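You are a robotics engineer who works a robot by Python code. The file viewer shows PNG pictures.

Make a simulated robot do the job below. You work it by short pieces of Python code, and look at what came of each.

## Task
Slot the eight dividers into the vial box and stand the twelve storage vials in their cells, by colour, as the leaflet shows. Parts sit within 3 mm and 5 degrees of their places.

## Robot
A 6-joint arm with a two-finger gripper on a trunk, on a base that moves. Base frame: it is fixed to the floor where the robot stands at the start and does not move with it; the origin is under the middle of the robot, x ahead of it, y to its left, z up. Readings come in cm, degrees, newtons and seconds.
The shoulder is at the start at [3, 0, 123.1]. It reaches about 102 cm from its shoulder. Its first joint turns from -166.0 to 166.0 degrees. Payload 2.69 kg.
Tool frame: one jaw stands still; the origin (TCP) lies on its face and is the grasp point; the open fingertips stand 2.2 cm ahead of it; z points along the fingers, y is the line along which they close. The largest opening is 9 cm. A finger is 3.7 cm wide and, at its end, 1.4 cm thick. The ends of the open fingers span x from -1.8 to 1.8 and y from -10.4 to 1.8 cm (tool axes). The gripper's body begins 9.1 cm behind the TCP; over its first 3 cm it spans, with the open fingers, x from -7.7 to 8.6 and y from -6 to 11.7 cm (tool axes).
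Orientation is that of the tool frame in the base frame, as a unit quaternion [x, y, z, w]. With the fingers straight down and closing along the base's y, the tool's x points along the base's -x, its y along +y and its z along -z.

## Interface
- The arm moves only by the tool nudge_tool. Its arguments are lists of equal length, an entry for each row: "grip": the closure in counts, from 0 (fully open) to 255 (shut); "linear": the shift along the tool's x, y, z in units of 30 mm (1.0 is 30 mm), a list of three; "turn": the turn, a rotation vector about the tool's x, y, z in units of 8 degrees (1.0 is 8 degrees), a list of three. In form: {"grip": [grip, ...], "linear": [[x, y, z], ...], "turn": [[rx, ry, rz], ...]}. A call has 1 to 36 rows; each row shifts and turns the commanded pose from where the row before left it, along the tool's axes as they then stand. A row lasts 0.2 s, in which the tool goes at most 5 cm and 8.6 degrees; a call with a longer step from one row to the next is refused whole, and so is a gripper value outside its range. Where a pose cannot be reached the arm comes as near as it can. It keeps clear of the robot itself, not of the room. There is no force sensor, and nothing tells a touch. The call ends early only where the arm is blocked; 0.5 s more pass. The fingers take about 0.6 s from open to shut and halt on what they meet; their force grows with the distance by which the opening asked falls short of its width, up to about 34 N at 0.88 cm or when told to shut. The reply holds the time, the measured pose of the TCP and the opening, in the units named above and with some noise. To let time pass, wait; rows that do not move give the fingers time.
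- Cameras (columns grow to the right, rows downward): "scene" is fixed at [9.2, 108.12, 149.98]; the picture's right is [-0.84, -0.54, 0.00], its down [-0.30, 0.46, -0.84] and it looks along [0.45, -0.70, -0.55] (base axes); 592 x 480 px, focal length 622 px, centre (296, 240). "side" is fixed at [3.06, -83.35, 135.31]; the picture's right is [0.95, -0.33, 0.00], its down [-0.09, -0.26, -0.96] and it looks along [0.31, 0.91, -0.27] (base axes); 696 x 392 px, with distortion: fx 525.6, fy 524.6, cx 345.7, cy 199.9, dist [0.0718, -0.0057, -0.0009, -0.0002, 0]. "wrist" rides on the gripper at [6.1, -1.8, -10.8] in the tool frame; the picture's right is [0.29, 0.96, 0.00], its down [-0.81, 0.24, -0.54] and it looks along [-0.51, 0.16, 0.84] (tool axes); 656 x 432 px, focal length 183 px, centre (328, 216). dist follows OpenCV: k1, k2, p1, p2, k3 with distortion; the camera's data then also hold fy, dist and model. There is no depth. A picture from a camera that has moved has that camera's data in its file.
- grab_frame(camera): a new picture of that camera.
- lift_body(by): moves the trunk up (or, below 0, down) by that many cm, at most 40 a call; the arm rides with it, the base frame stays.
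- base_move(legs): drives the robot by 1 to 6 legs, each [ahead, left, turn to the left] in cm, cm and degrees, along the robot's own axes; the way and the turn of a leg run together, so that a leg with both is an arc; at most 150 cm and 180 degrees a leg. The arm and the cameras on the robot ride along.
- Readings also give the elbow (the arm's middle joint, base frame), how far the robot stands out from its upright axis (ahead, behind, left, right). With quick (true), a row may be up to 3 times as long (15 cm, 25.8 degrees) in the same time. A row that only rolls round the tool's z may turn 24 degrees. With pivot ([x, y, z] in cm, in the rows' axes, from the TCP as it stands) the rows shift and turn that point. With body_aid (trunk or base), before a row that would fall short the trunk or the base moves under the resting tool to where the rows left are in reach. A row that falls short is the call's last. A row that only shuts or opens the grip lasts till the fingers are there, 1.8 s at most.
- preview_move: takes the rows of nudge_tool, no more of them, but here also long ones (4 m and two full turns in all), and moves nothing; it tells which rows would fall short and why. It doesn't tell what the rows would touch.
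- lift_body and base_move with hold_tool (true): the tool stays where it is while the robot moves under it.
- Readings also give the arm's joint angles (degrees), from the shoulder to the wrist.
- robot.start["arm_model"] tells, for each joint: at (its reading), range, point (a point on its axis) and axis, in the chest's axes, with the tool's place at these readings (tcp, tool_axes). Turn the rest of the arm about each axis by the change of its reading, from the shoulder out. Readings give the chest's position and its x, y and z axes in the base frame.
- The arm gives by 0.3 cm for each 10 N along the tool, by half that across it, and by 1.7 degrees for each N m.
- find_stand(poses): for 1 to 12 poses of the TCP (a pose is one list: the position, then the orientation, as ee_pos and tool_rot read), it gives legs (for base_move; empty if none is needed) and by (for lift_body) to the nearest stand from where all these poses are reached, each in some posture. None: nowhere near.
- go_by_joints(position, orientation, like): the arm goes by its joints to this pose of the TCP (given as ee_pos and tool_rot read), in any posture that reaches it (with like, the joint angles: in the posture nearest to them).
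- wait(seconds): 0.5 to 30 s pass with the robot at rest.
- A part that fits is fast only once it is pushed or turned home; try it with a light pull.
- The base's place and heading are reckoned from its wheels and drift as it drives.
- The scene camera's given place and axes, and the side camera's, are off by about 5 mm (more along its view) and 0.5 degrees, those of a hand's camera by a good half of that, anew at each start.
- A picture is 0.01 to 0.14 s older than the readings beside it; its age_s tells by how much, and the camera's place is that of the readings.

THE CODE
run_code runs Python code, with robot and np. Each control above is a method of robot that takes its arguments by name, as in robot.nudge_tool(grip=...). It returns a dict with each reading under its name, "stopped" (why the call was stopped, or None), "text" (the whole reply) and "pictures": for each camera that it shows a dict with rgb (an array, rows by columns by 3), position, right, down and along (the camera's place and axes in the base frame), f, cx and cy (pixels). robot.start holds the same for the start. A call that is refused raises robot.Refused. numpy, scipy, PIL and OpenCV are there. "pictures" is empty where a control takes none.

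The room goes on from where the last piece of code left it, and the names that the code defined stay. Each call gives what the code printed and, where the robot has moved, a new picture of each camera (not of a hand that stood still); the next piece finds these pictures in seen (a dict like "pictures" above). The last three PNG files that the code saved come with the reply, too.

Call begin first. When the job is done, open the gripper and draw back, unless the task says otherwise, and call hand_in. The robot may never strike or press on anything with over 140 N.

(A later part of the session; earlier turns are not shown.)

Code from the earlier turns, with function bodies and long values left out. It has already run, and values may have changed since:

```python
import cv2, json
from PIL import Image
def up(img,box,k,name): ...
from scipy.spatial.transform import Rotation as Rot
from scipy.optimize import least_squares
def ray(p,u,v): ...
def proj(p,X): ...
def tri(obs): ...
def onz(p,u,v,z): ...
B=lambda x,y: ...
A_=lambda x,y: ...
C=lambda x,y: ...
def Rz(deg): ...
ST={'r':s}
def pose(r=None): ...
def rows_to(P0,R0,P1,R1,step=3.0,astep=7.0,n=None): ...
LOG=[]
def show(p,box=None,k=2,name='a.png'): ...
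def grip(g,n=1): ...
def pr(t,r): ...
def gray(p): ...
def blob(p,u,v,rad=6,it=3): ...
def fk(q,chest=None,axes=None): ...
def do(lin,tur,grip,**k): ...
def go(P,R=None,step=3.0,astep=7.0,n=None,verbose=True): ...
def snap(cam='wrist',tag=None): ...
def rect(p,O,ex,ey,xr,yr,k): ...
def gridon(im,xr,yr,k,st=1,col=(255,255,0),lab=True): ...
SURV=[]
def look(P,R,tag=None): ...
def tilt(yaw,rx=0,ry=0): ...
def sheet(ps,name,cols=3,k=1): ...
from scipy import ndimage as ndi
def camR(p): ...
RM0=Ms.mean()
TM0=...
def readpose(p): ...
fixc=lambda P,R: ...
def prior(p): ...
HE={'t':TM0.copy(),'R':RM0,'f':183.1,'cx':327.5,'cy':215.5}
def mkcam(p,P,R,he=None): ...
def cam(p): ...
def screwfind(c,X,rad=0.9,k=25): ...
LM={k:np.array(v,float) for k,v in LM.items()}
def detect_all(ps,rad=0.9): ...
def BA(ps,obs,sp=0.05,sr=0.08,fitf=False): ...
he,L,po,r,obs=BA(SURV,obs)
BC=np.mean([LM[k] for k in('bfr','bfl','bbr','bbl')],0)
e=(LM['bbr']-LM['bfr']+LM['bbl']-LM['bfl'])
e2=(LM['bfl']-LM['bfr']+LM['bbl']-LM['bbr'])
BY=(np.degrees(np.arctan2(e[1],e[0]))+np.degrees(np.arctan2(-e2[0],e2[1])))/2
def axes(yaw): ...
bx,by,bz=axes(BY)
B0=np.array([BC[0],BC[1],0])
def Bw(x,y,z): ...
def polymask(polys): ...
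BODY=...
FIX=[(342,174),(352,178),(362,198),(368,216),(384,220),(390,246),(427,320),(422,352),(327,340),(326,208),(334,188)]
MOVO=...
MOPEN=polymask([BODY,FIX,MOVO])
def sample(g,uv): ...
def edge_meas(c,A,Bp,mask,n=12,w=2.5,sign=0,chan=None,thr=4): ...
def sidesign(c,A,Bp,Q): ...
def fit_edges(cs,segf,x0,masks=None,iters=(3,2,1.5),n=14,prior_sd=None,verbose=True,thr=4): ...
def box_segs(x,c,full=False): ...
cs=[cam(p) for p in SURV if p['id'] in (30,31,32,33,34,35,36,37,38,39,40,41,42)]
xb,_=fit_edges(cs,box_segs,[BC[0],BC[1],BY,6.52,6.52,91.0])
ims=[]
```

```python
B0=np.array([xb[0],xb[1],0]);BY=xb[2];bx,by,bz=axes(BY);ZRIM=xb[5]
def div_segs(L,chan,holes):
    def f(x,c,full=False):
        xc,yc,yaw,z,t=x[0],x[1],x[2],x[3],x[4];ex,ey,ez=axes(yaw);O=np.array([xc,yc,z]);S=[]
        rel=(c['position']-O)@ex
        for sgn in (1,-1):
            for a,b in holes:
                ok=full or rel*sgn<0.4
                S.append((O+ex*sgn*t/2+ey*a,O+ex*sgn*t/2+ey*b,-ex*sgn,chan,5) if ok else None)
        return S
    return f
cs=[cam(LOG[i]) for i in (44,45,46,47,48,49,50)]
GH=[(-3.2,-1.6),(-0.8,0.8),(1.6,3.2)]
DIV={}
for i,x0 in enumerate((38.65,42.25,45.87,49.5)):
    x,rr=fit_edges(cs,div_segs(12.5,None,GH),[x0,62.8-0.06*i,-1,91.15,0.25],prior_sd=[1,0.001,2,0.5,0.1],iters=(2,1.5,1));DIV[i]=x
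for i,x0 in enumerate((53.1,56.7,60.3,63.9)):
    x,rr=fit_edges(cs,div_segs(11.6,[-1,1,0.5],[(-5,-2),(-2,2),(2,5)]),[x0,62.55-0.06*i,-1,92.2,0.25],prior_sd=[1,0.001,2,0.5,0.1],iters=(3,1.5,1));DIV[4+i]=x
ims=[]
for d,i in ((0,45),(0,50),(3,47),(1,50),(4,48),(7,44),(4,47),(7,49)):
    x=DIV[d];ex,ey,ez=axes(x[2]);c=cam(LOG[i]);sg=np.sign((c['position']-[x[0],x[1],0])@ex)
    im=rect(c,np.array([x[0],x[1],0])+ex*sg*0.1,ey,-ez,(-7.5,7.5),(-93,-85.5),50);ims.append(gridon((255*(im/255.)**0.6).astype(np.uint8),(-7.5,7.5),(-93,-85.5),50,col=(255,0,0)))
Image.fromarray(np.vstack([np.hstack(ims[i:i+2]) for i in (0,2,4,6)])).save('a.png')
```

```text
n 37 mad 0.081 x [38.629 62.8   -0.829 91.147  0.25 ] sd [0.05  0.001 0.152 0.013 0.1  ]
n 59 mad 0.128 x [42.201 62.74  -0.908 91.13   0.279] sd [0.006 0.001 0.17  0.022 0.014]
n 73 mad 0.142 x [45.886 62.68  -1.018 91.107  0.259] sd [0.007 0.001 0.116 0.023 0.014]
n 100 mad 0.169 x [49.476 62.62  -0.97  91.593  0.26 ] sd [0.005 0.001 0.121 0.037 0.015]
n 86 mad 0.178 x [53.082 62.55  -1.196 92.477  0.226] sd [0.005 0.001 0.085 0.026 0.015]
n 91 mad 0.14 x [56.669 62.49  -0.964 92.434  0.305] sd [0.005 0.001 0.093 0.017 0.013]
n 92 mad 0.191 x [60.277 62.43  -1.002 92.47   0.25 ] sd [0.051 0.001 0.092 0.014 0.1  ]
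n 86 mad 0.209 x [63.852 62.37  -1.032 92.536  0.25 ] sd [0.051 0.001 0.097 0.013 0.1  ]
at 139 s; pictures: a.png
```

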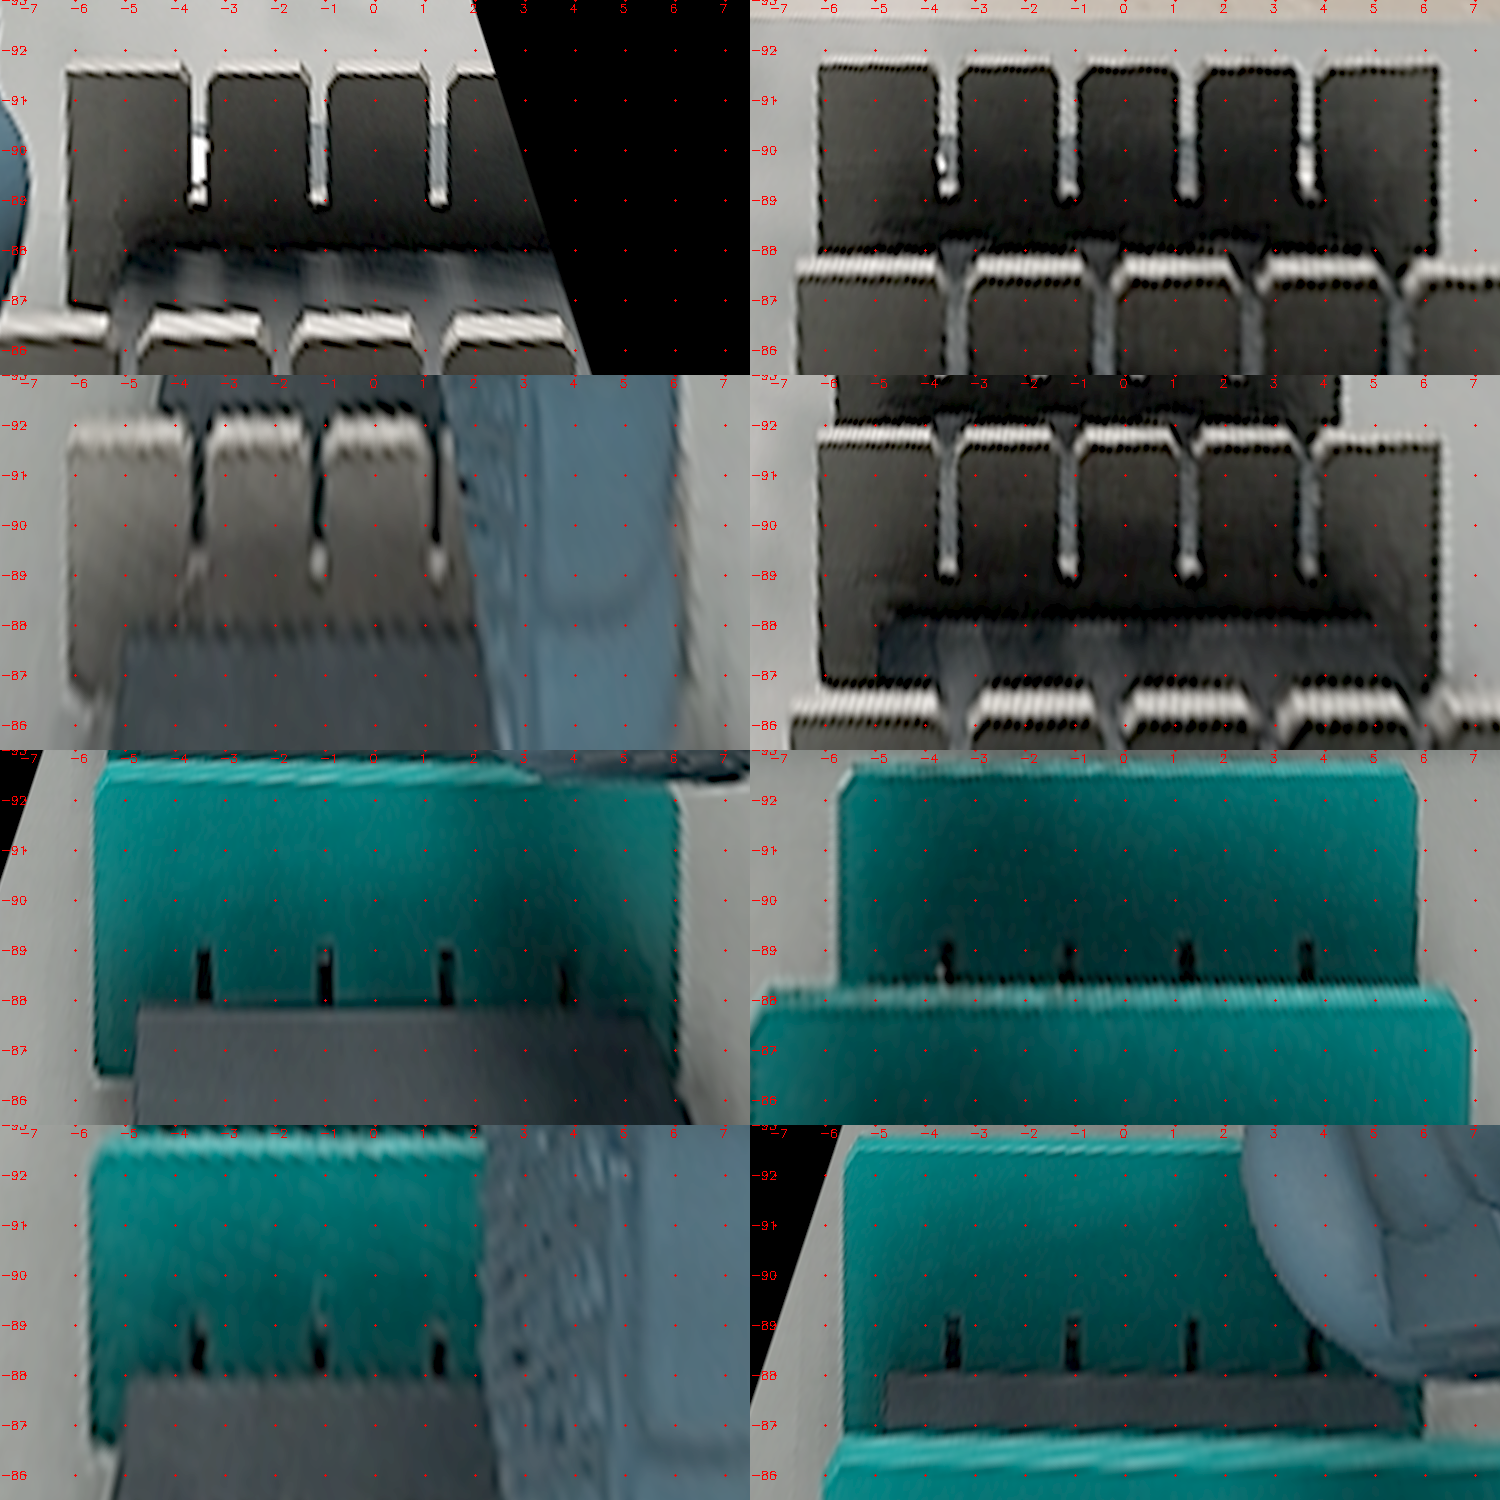

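```python
cs=[cam(LOG[i]) for i in (44,45,46,47,48,49,50)]
for i in range(4):
    x,rr=fit_edges(cs,div_segs(12.5,None,GH),[38.68+3.6*i,62.88-0.062*i,-1,91.53,0.26],prior_sd=[1,0.001,2,0.1,0.03],iters=(1.2,1));DIV[i]=x
def plate_segs(x,c,full=False):
    cx,cy,yaw,ax,ay,z=x[:6];ex,ey,ez=axes(yaw);O=np.array([cx,cy,z]);S=[]
    rel=c['position']-O
    for e,f,a,b in ((ex,ey,ax,ay),(-ex,ey,ax,ay),(ey,ex,ay,ax),(-ey,ex,ay,ax)):
        ok=full or (rel@e<a-0.5 and rel@e>-2)
        S.append((O+e*a-f*(b-0.3),O+e*a+f*(b-0.3),e,None) if ok else None)
    return S
csb=[cam(p) for p in SURV if p['id'] in (30,31,32,33,34,35,36,37,38,39,40,41,42)]
xp,_=fit_edges(csb,plate_segs,[B0[0],B0[1],BY,9.2,9.2,86.5])
ims=[]
for i,sg in ((33,1),(40,-1),(55,1),(47,-1)):
    c=cam(LOG[i]);im=rect(c,Bw(0,sg*5.9,0),bx,-bz,(-7,7),(-92,-85.5),50);ims.append(gridon(im,(-7,7),(-92,-85.5),50,col=(255,0,0)))
Image.fromarray(np.vstack([np.hstack(ims[i:i+2]) for i in (0,2)])).save('a.png')
def cnt(w): return int(round(np.interp(w,[0,0.34,0.69,1.07,1.23,1.81,1.93,2.99,4.44,8.99],[255,245,235,225,220,205,200,170,128,0])))
go([45,45,108],-90);grip(cnt(1.0))
RY=-1.0;rx_,ry_,_=axes(RY)
def rackpos(i): return np.array([38.68+3.6*i,62.88-0.062*i,0])
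go(rackpos(0)+rx_*0.4+[0,0,95],RY-90);ST['r']=robot.wait(seconds=0.5)
p=snap();show(p,(200,0,500,300),4,'b.png')
```

```text
n 63 mad 0.198 x [38.664 62.88  -0.983 91.621  0.26 ] sd [0.017 0.001 0.159 0.028 0.03 ]
n 89 mad 0.235 x [42.246 62.818 -1.048 91.536  0.314] sd [0.006 0.001 0.138 0.018 0.015]
n 95 mad 0.197 x [45.857 62.756 -1.002 91.566  0.268] sd [0.005 0.001 0.125 0.029 0.013]
n 92 mad 0.151 x [49.481 62.694 -0.95  91.557  0.27 ] sd [0.005 0.001 0.113 0.031 0.014]
n 449 mad 0.072 x [47.793 35.742 -1.005  9.5    9.497 86.348] sd [0.002 0.003 0.019 0.007 0.006 0.018]
at [ 45.  45. 108.] err [ 0.08 -0.02 -0.1 ] rot err [ 0.243 -0.081 -0.324] w 8.96 J [-18.2, 19.2, 0.0, 125.6, 0.3, 34.8, 108.3]
at [39.08  62.873 95.   ] err [-0.1    0.147  0.14 ] rot err [-0.001 -0.162  0.19 ] w 1.03 J [-42.6, 38.5, 0.0, 119.7, -0.2, 21.6, 133.8]
at 145 s; pictures: scene, wrist, side, a.png, b.png
```

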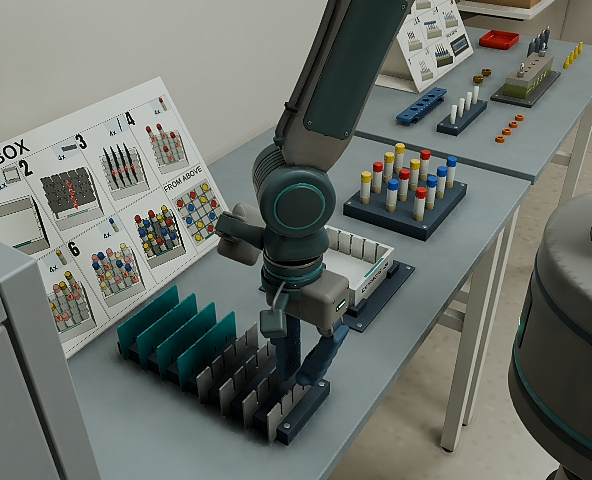

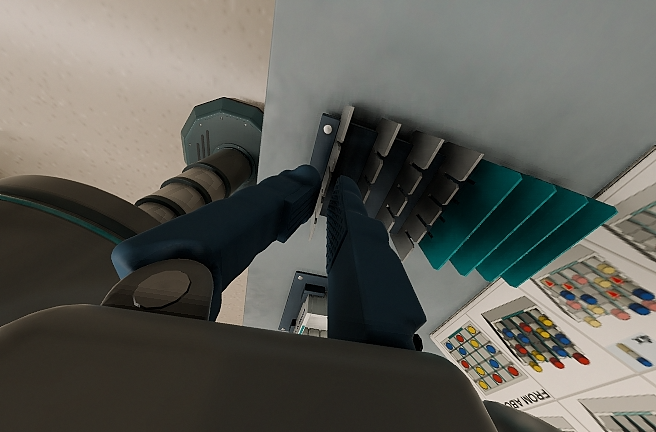

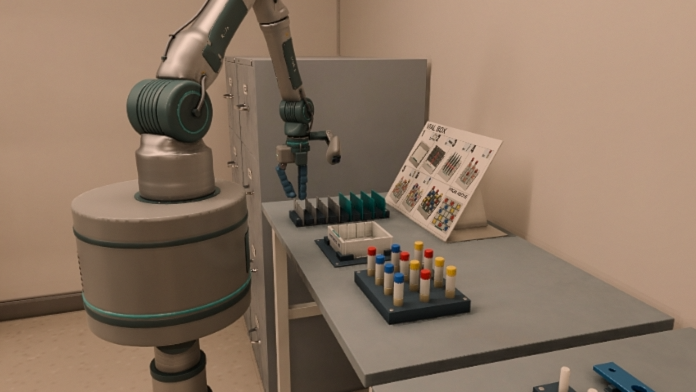

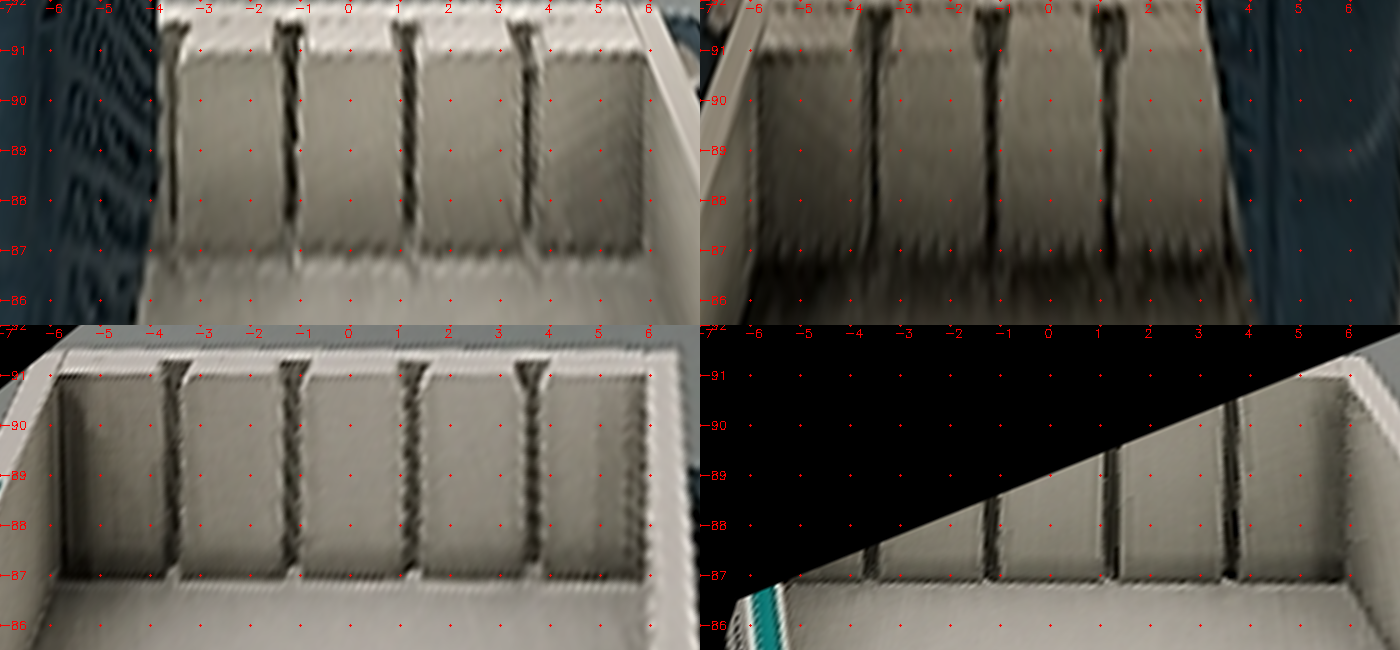

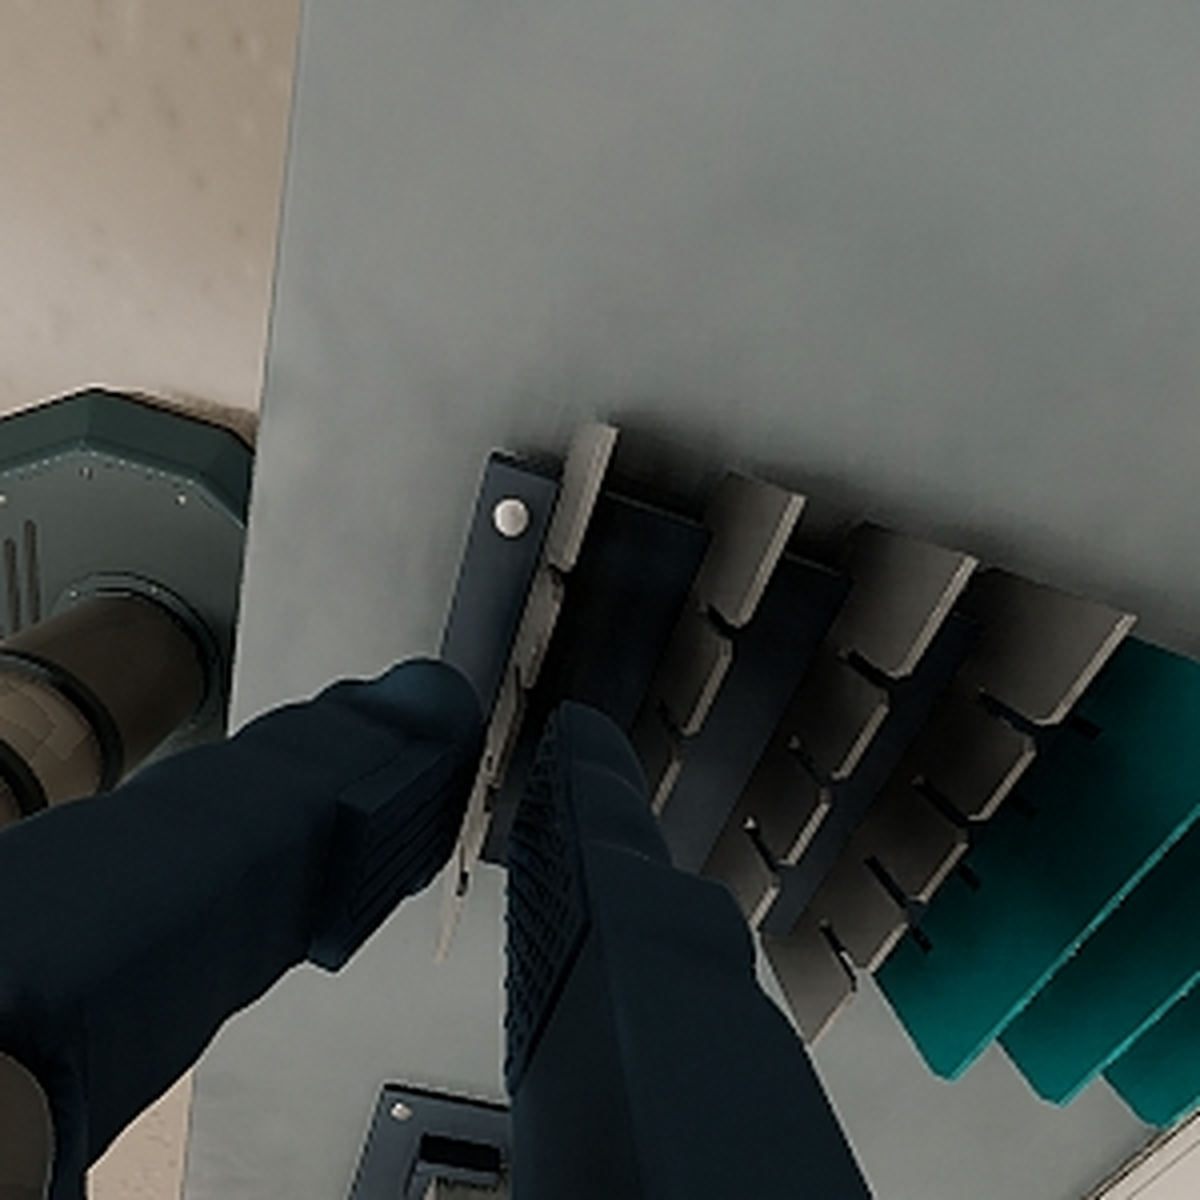

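```python
ZF=86.92
def overlay(c,polys,box,k,name=None,gam=0.6):
    x0,y0,x1,y1=box
    im=cv2.resize(c['rgb'][y0:y1,x0:x1],None,fx=k,fy=k,interpolation=cv2.INTER_CUBIC);im=(255*(im/255.)**gam).astype(np.uint8)
    for q,col in polys:
        uv=(proj(c,q)-[x0,y0]+0.5)*k-0.5
        cv2.polylines(im,[np.round(uv*16).astype(np.int32)],False,col,1,cv2.LINE_AA,4)
    if name: Image.fromarray(im).save(name)
    return im
def outline(kind):  # (along, height above bottom)
    if kind=='g':
        q=[(-5.9,0),(-6.2,0.3),(-6.2,5)]
        for a in(-3.6,-1.2,1.2,3.6): q+=[(a-0.35,5),(a-0.15,4.75),(a-0.15,2.4),(a+0.15,2.4),(a+0.15,4.75),(a+0.35,5)]
        q+=[(6.2,5),(6.2,0.3),(5.9,0),(-5.9,0)]
    else:
        q=[(-5.8,0),(-5.8,5.7),(-5.5,6),(5.5,6),(5.8,5.7),(5.8,0)]
        for a in(3.6,1.2,-1.2,-3.6): q+=[(a+0.35,0),(a+0.15,0.25),(a+0.15,2.6),(a-0.15,2.6),(a-0.15,0.25),(a-0.35,0)]
        q+=[(-5.8,0)]
    return np.array(q)
def plate3(kind,O,el,eu): q=outline(kind);return np.array(O)+q[:,:1]*el+q[:,1:]*eu
def T(c,q): return c['P']+c['R'].apply(np.array(q,float))
c=cam(p)
pol=[(plate3('g' if i<4 else 't',rackpos(i)-rx_*0.1+[0,0,86.52],ry_,bz),(255,0,0)) for i in range(6)]
pol.append((T(c,[(1.8,0,-4.8),(1.8,0,2.2),(-1.8,0,2.2),(-1.8,0,-4.8),(1.8,0,-4.8)]),(255,255,0)))
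overlay(c,pol,(270,80,470,290),6,'a.png')
```

```text
at 145 s; pictures: a.png
```

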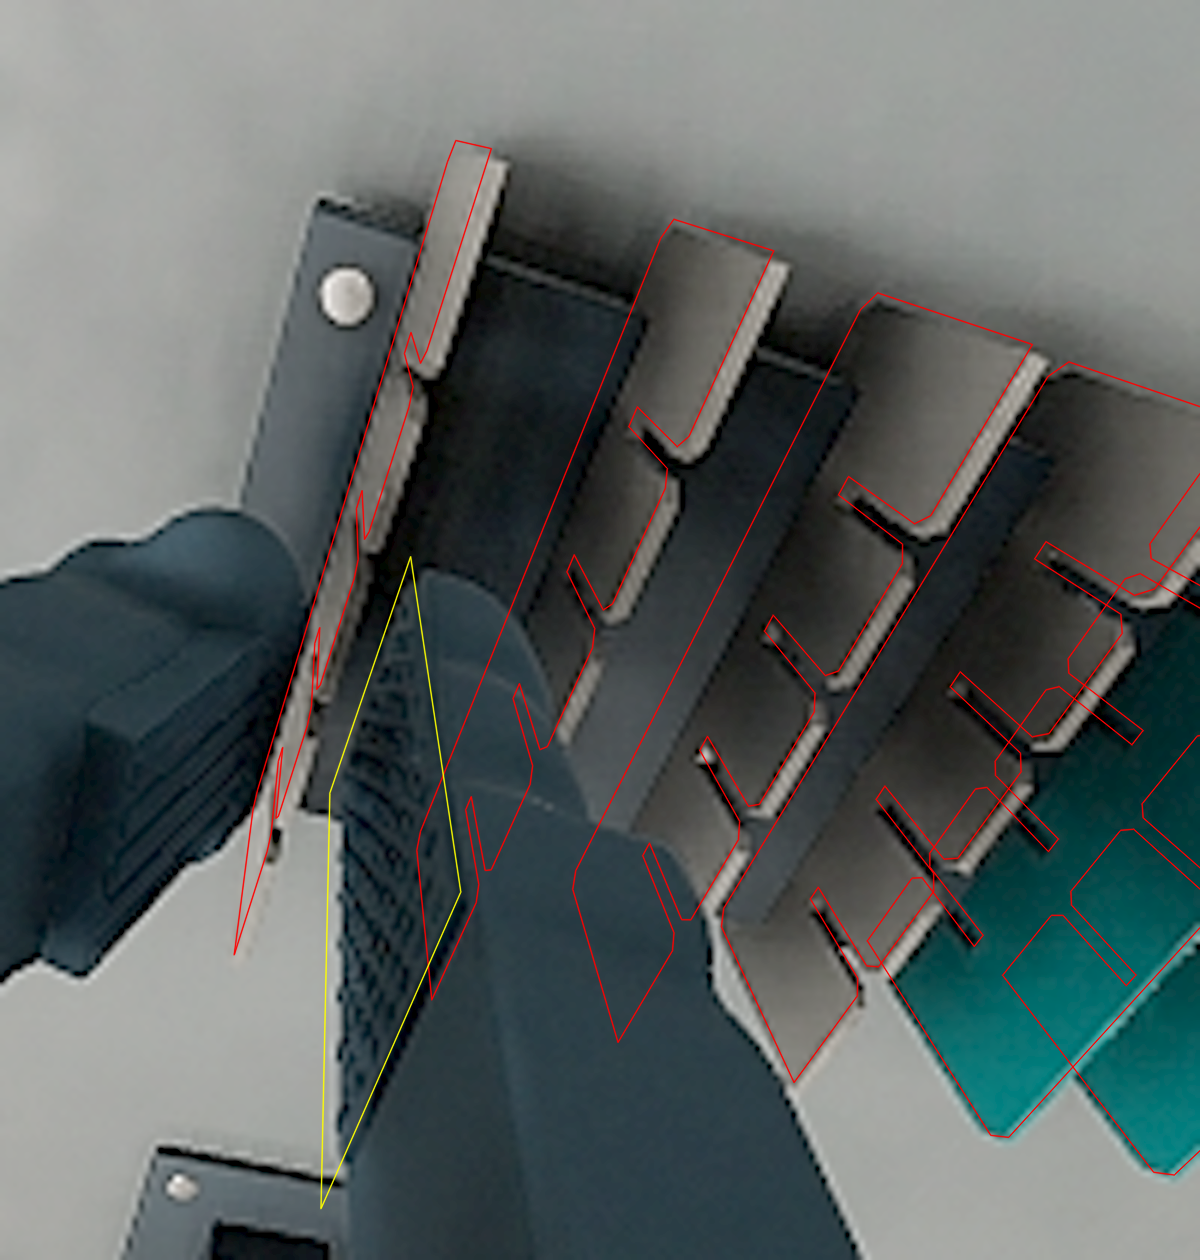

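```python
def settle(t=0.5):
    ST['r']=robot.wait(seconds=t);return ST['r']
off=np.array([0.03,-0.1,-0.05])
go(rackpos(0)+off+rx_*0.4+[0,0,90.75],RY-90,step=1.2)
go(rackpos(0)+off+rx_*0.12+[0,0,90.75],RY-90)
p1=snap()
print(grip(255));settle();print(ST['r']['ee_pos'],ST['r']['tool_rot'],ST['r']['width'])
p2=snap()
ims=[]
for p in (p1,p2):
    c=cam(p)
    pol=[(plate3('g',rackpos(i)-rx_*0.1+[0,0,86.52],ry_,bz),(255,0,0)) for i in range(2)]
    ims.append(overlay(c,pol,(280,70,420,330),5))
Image.fromarray(np.hstack(ims)).save('a.png')
```

```text
at [39.11  62.773 90.7  ] err [0.16  0.207 0.07 ] rot err [-0.001 -0.162  0.19 ] w 1.03 J [-42.4, 44.5, 0.0, 118.4, -0.1, 16.8, 133.4]
at [38.83  62.778 90.7  ] err [ 0.14   0.032 -0.05 ] rot err [ 0.08  -0.082  0.19 ] w 1.03 J [-42.6, 44.2, 0.0, 119.0, -0.1, 16.5, 133.6]
0.23
[38.96, 62.84, 90.61] [0.712, 0.702, 0.0, 0.0] 0.23
at 149 s; pictures: scene, wrist, side, a.png
```

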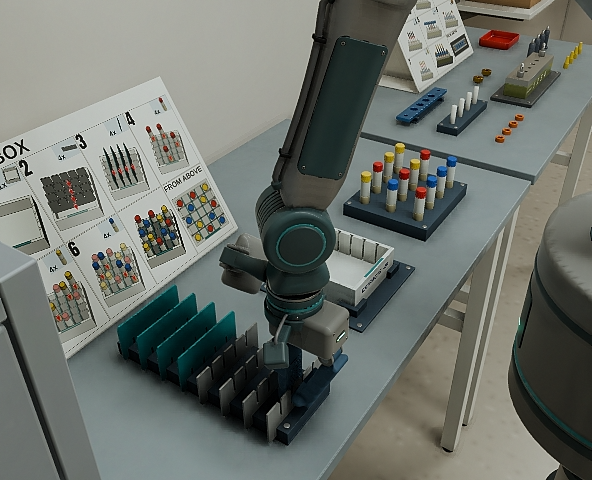

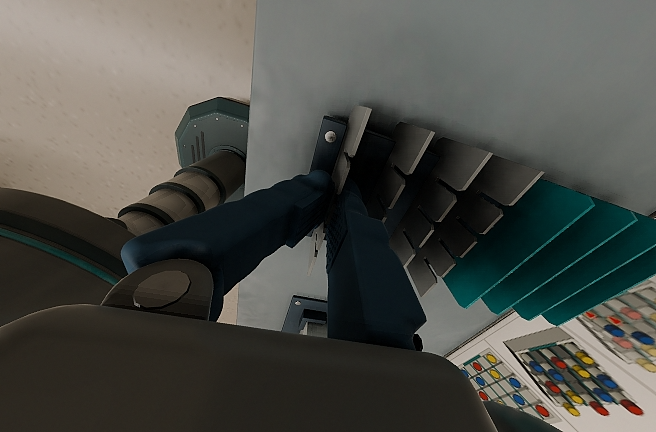

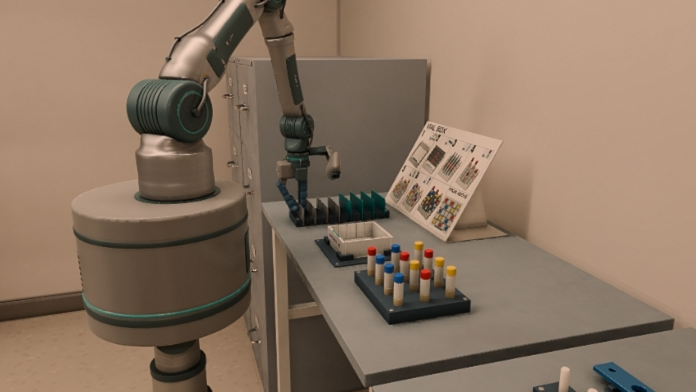

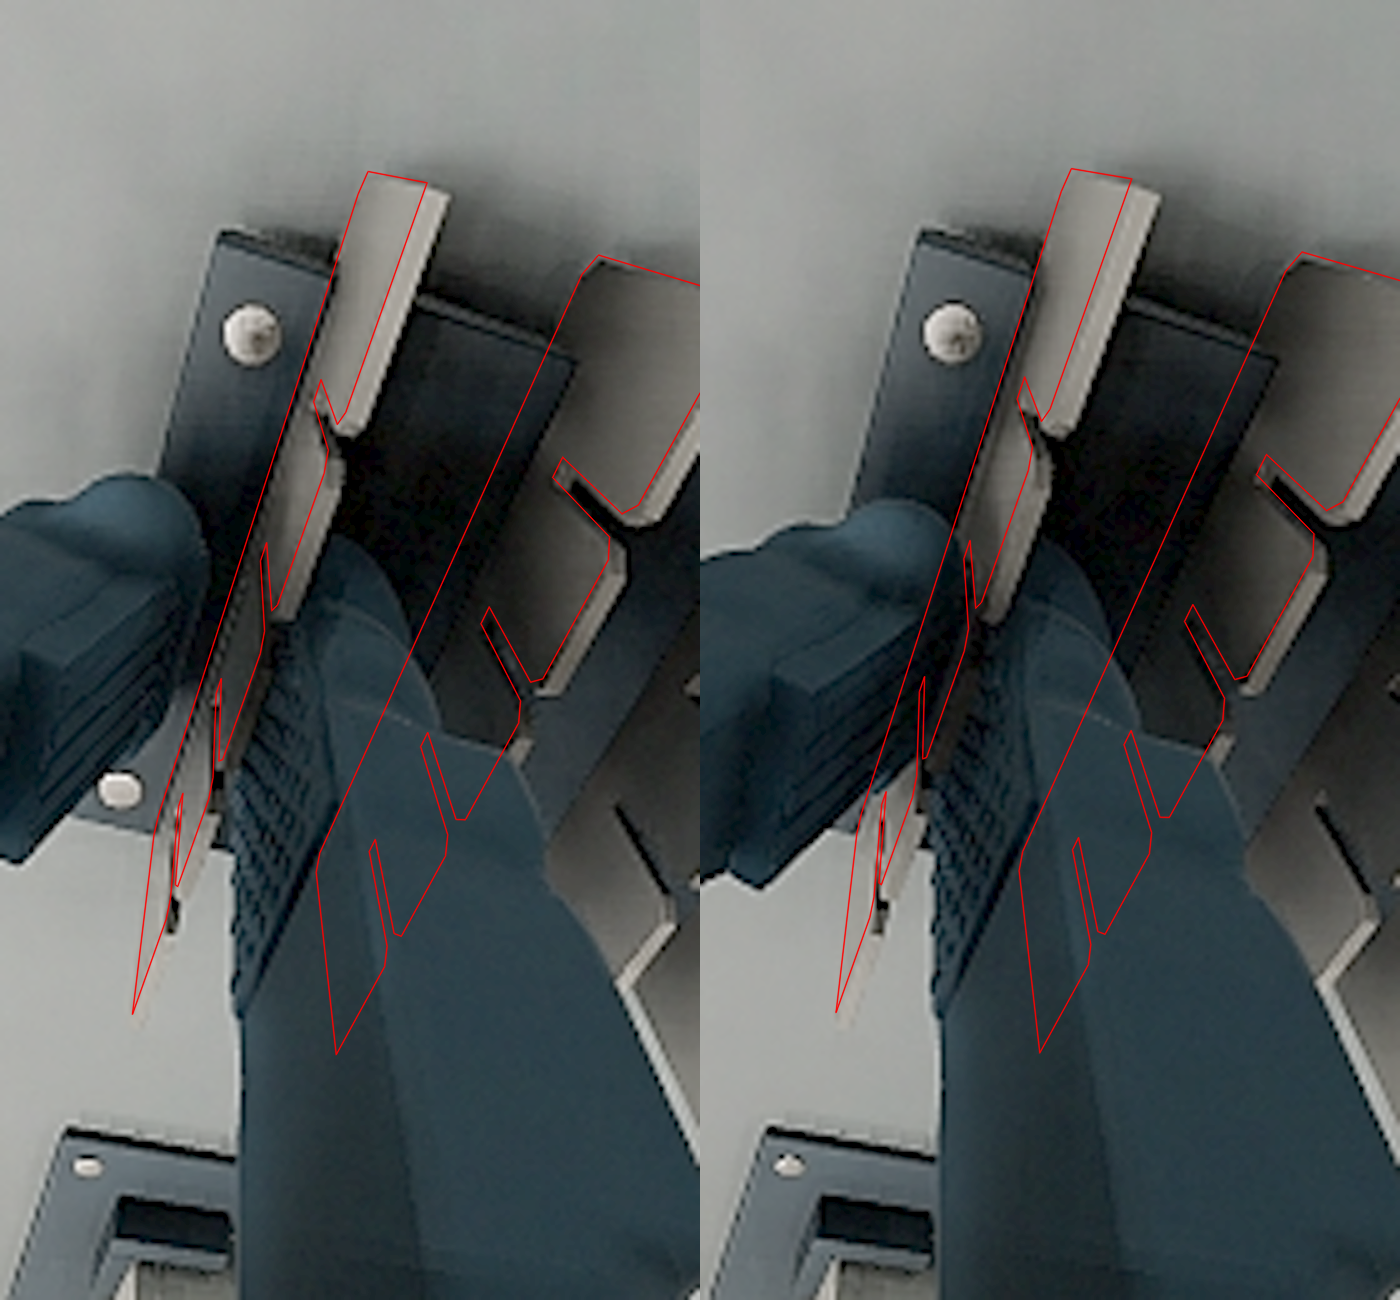

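```python
go(ST['P']+[0,0,2.5],step=0.6);go(ST['P']+[0,0,7],step=2)
settle();p=snap();c=cam(p);PH=p
def held3(kind,c,h):
    """h: x shift, y of visible face, z of top edge, roll(deg about y), lean(deg about x), yaw"""
    H=5 if kind=='g' else 6
    Rh=Rot.from_rotvec([h[4],h[3],h[5]],degrees=True)
    el=c['R'].apply(Rh.apply([1,0,0]));eu=c['R'].apply(Rh.apply([0,0,-1]));en=c['R'].apply(Rh.apply([0,1,0]))
    top=T(c,[h[0],h[1],h[2]])
    return top-eu*H,el,eu,en
O,el,eu,en=held3('g',c,[-0.1,-0.24,-0.85,0,0,0])
a=overlay(c,[(plate3('g',O,el,eu),(255,0,0))],(280,70,420,300),6)
b=overlay(c,[],(280,70,420,300),6)
Image.fromarray(np.hstack([a,b])).save('a.png')
ps=snap('scene');show(ps,(230,290,350,450),6,'b.png')
```

```text
at [38.83  62.778 93.2  ] err [0.    0.132 0.05 ] rot err [-0.001 -0.162  0.19 ] w 0.23 J [-42.6, 40.9, 0.0, 119.6, -0.1, 19.2, 133.6]
at [ 38.83   62.778 100.2  ] err [0.03  0.042 0.08 ] rot err [-0.   -0.    0.19] w 0.23 J [-42.6, 31.9, 0.0, 120.2, 0.0, 27.6, 133.6]
at 152 s; pictures: scene, wrist, side, a.png, b.png
```

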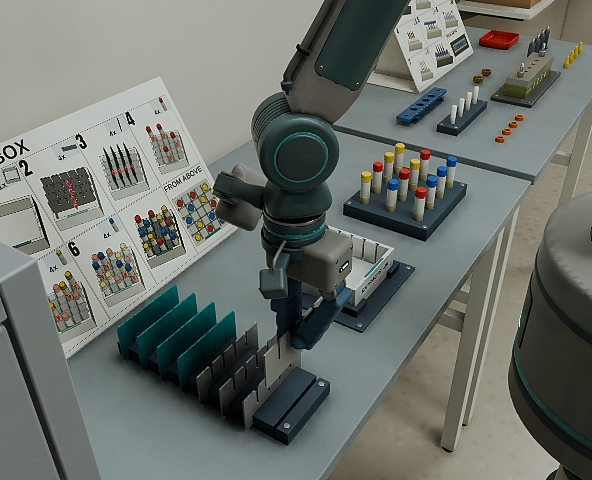

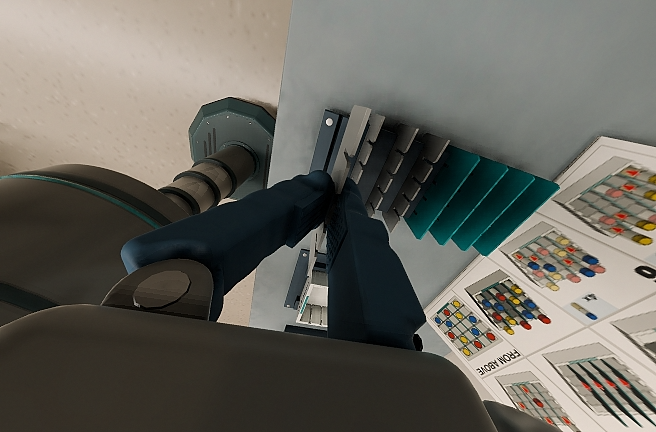

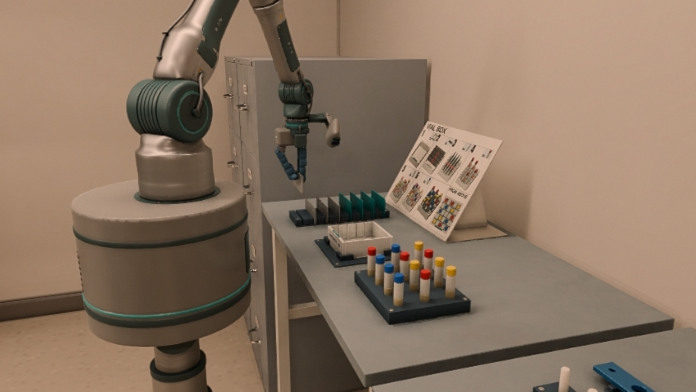

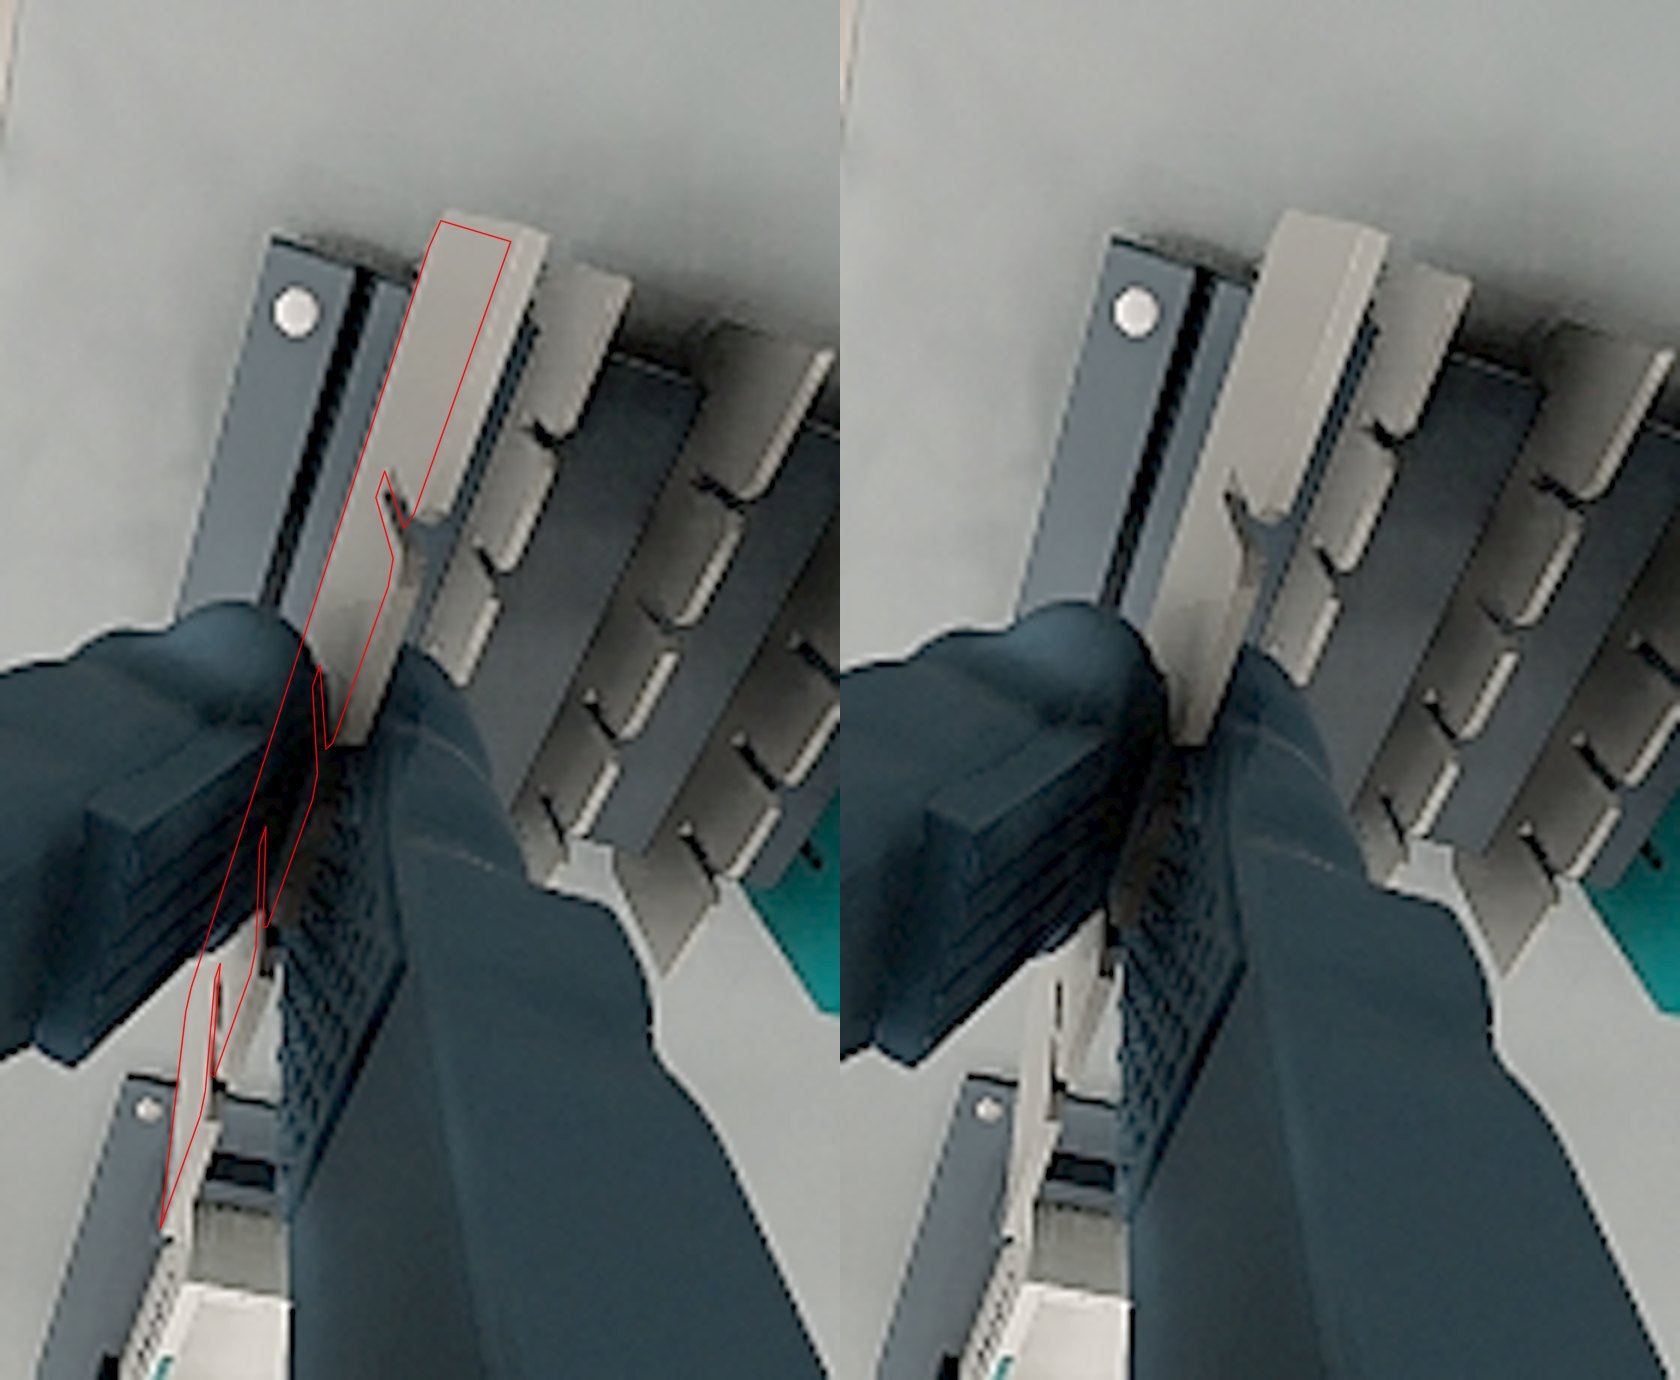

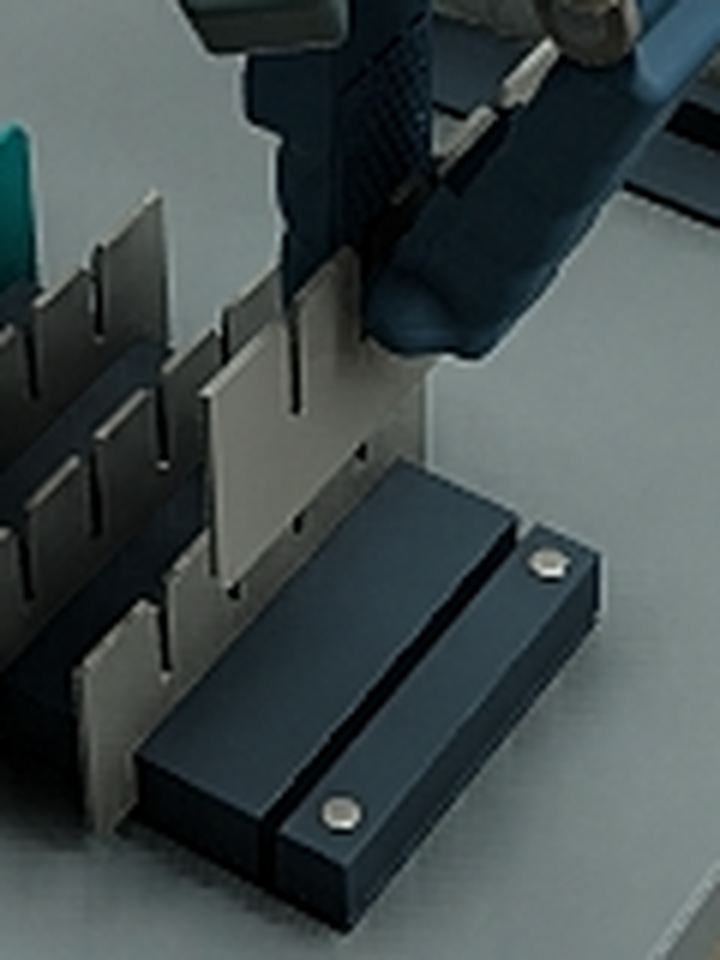

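```python
MOVC=[(322,168),(334,176),(335,200),(322,228),(294,250),(284,247),(228,292),(222,322),(200,262),(140,268),(126,274),(120,250),(130,238),(200,212),(245,194),(285,180)]
MSHUT=polymask([BODY,FIX,MOVC])
def tcam(p): return mkcam(p,np.zeros(3),Rot.identity())
def held_segs(kind):
    H=5 if kind=='g' else 6;Lh=6.2 if kind=='g' else 5.8
    ch=None if kind=='g' else [-1,0.5,0.5]
    def f(h,c,full=False):
        O,el,eu,en=held3(kind,c,h);t=h[6];P=lambda a,b,d=0:O+el*a+eu*b+en*d
        q=(lambda v:None) if kind=='g' else (lambda v:v)
        if kind=='g':
            return [(P(3.2,0),P(5.7,0),None,ch,8),(P(4.2,H,t),P(6.0,H,t),None,ch,8),(P(2.4,H,t),P(3.1,H,t),None,ch,3),(P(Lh,0.6),P(Lh,H-0.2),None,ch,8),
                (P(-4.3,H,t),P(-5.9,H,t),None,ch,4),(P(-2.0,H,t),P(-3.0,H,t),None,ch,3)]
        return [(P(4.1,0),P(5.6,0),eu,ch,8),(P(2.4,H,t),P(5.3,H,t),-eu,ch,10),(P(Lh,0.4),P(Lh,H-0.6),-el,ch,8),(P(-2.3,H,t),P(-5.3,H,t),-eu,ch,8),(P(-Lh,0.8),P(-Lh,H-0.8),el,ch,6)]
    return f
MH=polymask([BODY,MOVC])
def fit_held(kind,ps,z,x0=0.0,verbose=True):
    h,rr=fit_edges([tcam(p) for p in ps],held_segs(kind),[x0,-0.18,z,0,0,0,0.24],masks=[MH]*len(ps),iters=(2.5,1.5,1),prior_sd=[0.3,0.2,0.06,0.3,0.7,0.7,0.03],verbose=verbose,thr=3)
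    return h
def heldmask(kind,h):
    c=tcam(LOG[-1]);O,el,eu,en=held3(kind,c,h);q=np.r_[plate3(kind,O,el,eu),plate3(kind,O+en*0.25,el,eu)]
    hull=cv2.convexHull(proj(c,q).astype(np.int32))[:,0]
    return polymask([BODY,FIX,MOVC,hull])
def localize(p,mask,extra=None,verbose=True,sp=0.08,sr=0.12):
    P0,R0=prior(p);x=np.zeros(6)
    mk=lambda x:mkcam(p,P0+x[:3],Rot.from_rotvec(x[3:],degrees=True)*R0)
    for w in (2.5,1.5):
        c=mk(x);M=[];Sx=[]
        for sg in box_segs(xb,c)+plate_segs(xp,c)+(extra(c) if extra else []):
            if sg is None: continue
            A,Bp,q,ch=sg[:4];m=edge_meas(c,A,Bp,mask,20,w,sidesign(c,A,Bp,q),ch,4)
            M+=[(A+a[0]*(Bp-A),a[1],a[2]) for a in m]
        for k in('bfr','bfl','bbr','bbl'):
            uv=proj(c,LM[k])[0]
            if 0<uv[0]<655 and 0<uv[1]<431 and not mask[int(uv[1]),int(uv[0])]:
                f=screwfind(c,LM[k],0.35)
                if f is not None: Sx.append((LM[k],f[0]))
        X=np.array([m[0] for m in M]);U=np.array([m[1] for m in M]);N=np.array([m[2] for m in M])
        def res(x):
            c=mk(x);r=[((proj(c,X)-U)*N).sum(1)/0.35]+[(proj(c,a)[0]-b)/0.15 for a,b in Sx]
            return np.concatenate(r)
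        def res2(x):
            r=res(x);r=r/np.sqrt(np.sqrt(1+r*r))
            return np.r_[r,x[:3]/sp,x[3:]/sr]
        x=least_squares(res2,x).x
    p['pose']=(P0+x[:3],Rot.from_rotvec(x[3:],degrees=True)*R0)
    if verbose: print('loc n',len(M),len(Sx),'mad',round(float(np.median(np.abs(res(x))))*0.35,3),'corr',x,'vs cmd',p['pose'][0]-p['cmd'][0],(p['pose'][1]*p['cmd'][1].inv()).as_rotvec(degrees=True))
    return cam(p)
def inbox(X): return (np.array(X)-B0)@np.c_[bx,by,bz]
hs=[p2,PH]
go([45,50,101],RY-90);settle();hs.append(snap())
go(Bw(3.6+0.07,0,97),BY-90);settle();p=snap();hs.append(p)
h=fit_held('g',hs,-0.85)
for q in hs: fit_held('g',[q],-0.85)
c=localize(p,heldmask('g',h))
def report(kind,c,h):
    O,el,eu,en=held3(kind,c,h);L=6.2 if kind=='g' else 5.8;O=O+en*h[6]/2
    print('bottom near',inbox(O+el*L),'far',inbox(O-el*L),'top mid',inbox(O+eu*(5 if kind=='g' else 6)))
report('g',c,h)
def boxlines(z=None):
    z=ZRIM;L=[np.array([Bw(a*6.5,b*6.5,z) for a,b in((1,1),(1,-1),(-1,-1),(-1,1),(1,1))])]
    for gx in(-3.6,-1.2,1.2,3.6):
        for sg in(1,-1): L.append(np.array([Bw(gx-0.33,sg*5.9,z),Bw(gx-0.33,sg*6.3,z),Bw(gx+0.33,sg*6.3,z),Bw(gx+0.33,sg*5.9,z)]))
    return [(l,(0,255,0)) for l in L]
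O,el,eu,en=held3('g',c,h)
overlay(c,boxlines()+[(plate3('g',O,el,eu),(255,0,0))],(200,40,420,300),5,'a.png',gam=0.9)
```

```text
at [ 45.  50. 101.] err [ 0.13 -0.18 -0.03] rot err [ 0.162 -0.001  0.19 ] w 0.23 J [-24.4, 29.3, 0.0, 123.7, 0.1, 26.8, 115.3]
at [51.455 35.68  97.   ] err [ 0.025  0.05  -0.07 ] rot err [0.    0.    0.174] w 0.23 J [-4.9, 36.3, 0.0, 119.3, 0.1, 24.2, 95.8]
n 132 mad 0.09 x [ 0.04  -0.187 -0.853 -0.06   0.632 -0.001  0.249] sd [0.007 0.036 0.06  0.153 0.396 0.055 0.033]
n 29 mad 0.073 x [ 0.038 -0.181 -0.853 -0.17   0.78  -0.03   0.25 ] sd [0.012 0.038 0.06  0.276 0.446 0.119 0.035]
n 34 mad 0.051 x [ 0.032 -0.188 -0.853 -0.062  0.627 -0.017  0.249] sd [0.011 0.036 0.06  0.221 0.406 0.083 0.033]
n 34 mad 0.069 x [ 0.037 -0.189 -0.852  0.01   0.476 -0.152  0.247] sd [0.01  0.034 0.06  0.213 0.378 0.112 0.031]
n 34 mad 0.063 x [ 0.049 -0.187 -0.853 -0.044  0.61   0.071  0.249] sd [0.011 0.036 0.06  0.229 0.403 0.086 0.033]
loc n 97 2 mad 0.076 corr [-0.068 -0.01  -0.029 -0.026 -0.011  0.045] vs cmd [-0.039  0.05   0.067] [ 0.029 -0.028  0.13 ]
bottom near [ 3.5    6.286 92.915] far [ 3.529 -6.114 92.922] top mid [ 3.567  0.089 97.918]
at 157 s; pictures: scene, wrist, side, a.png
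```

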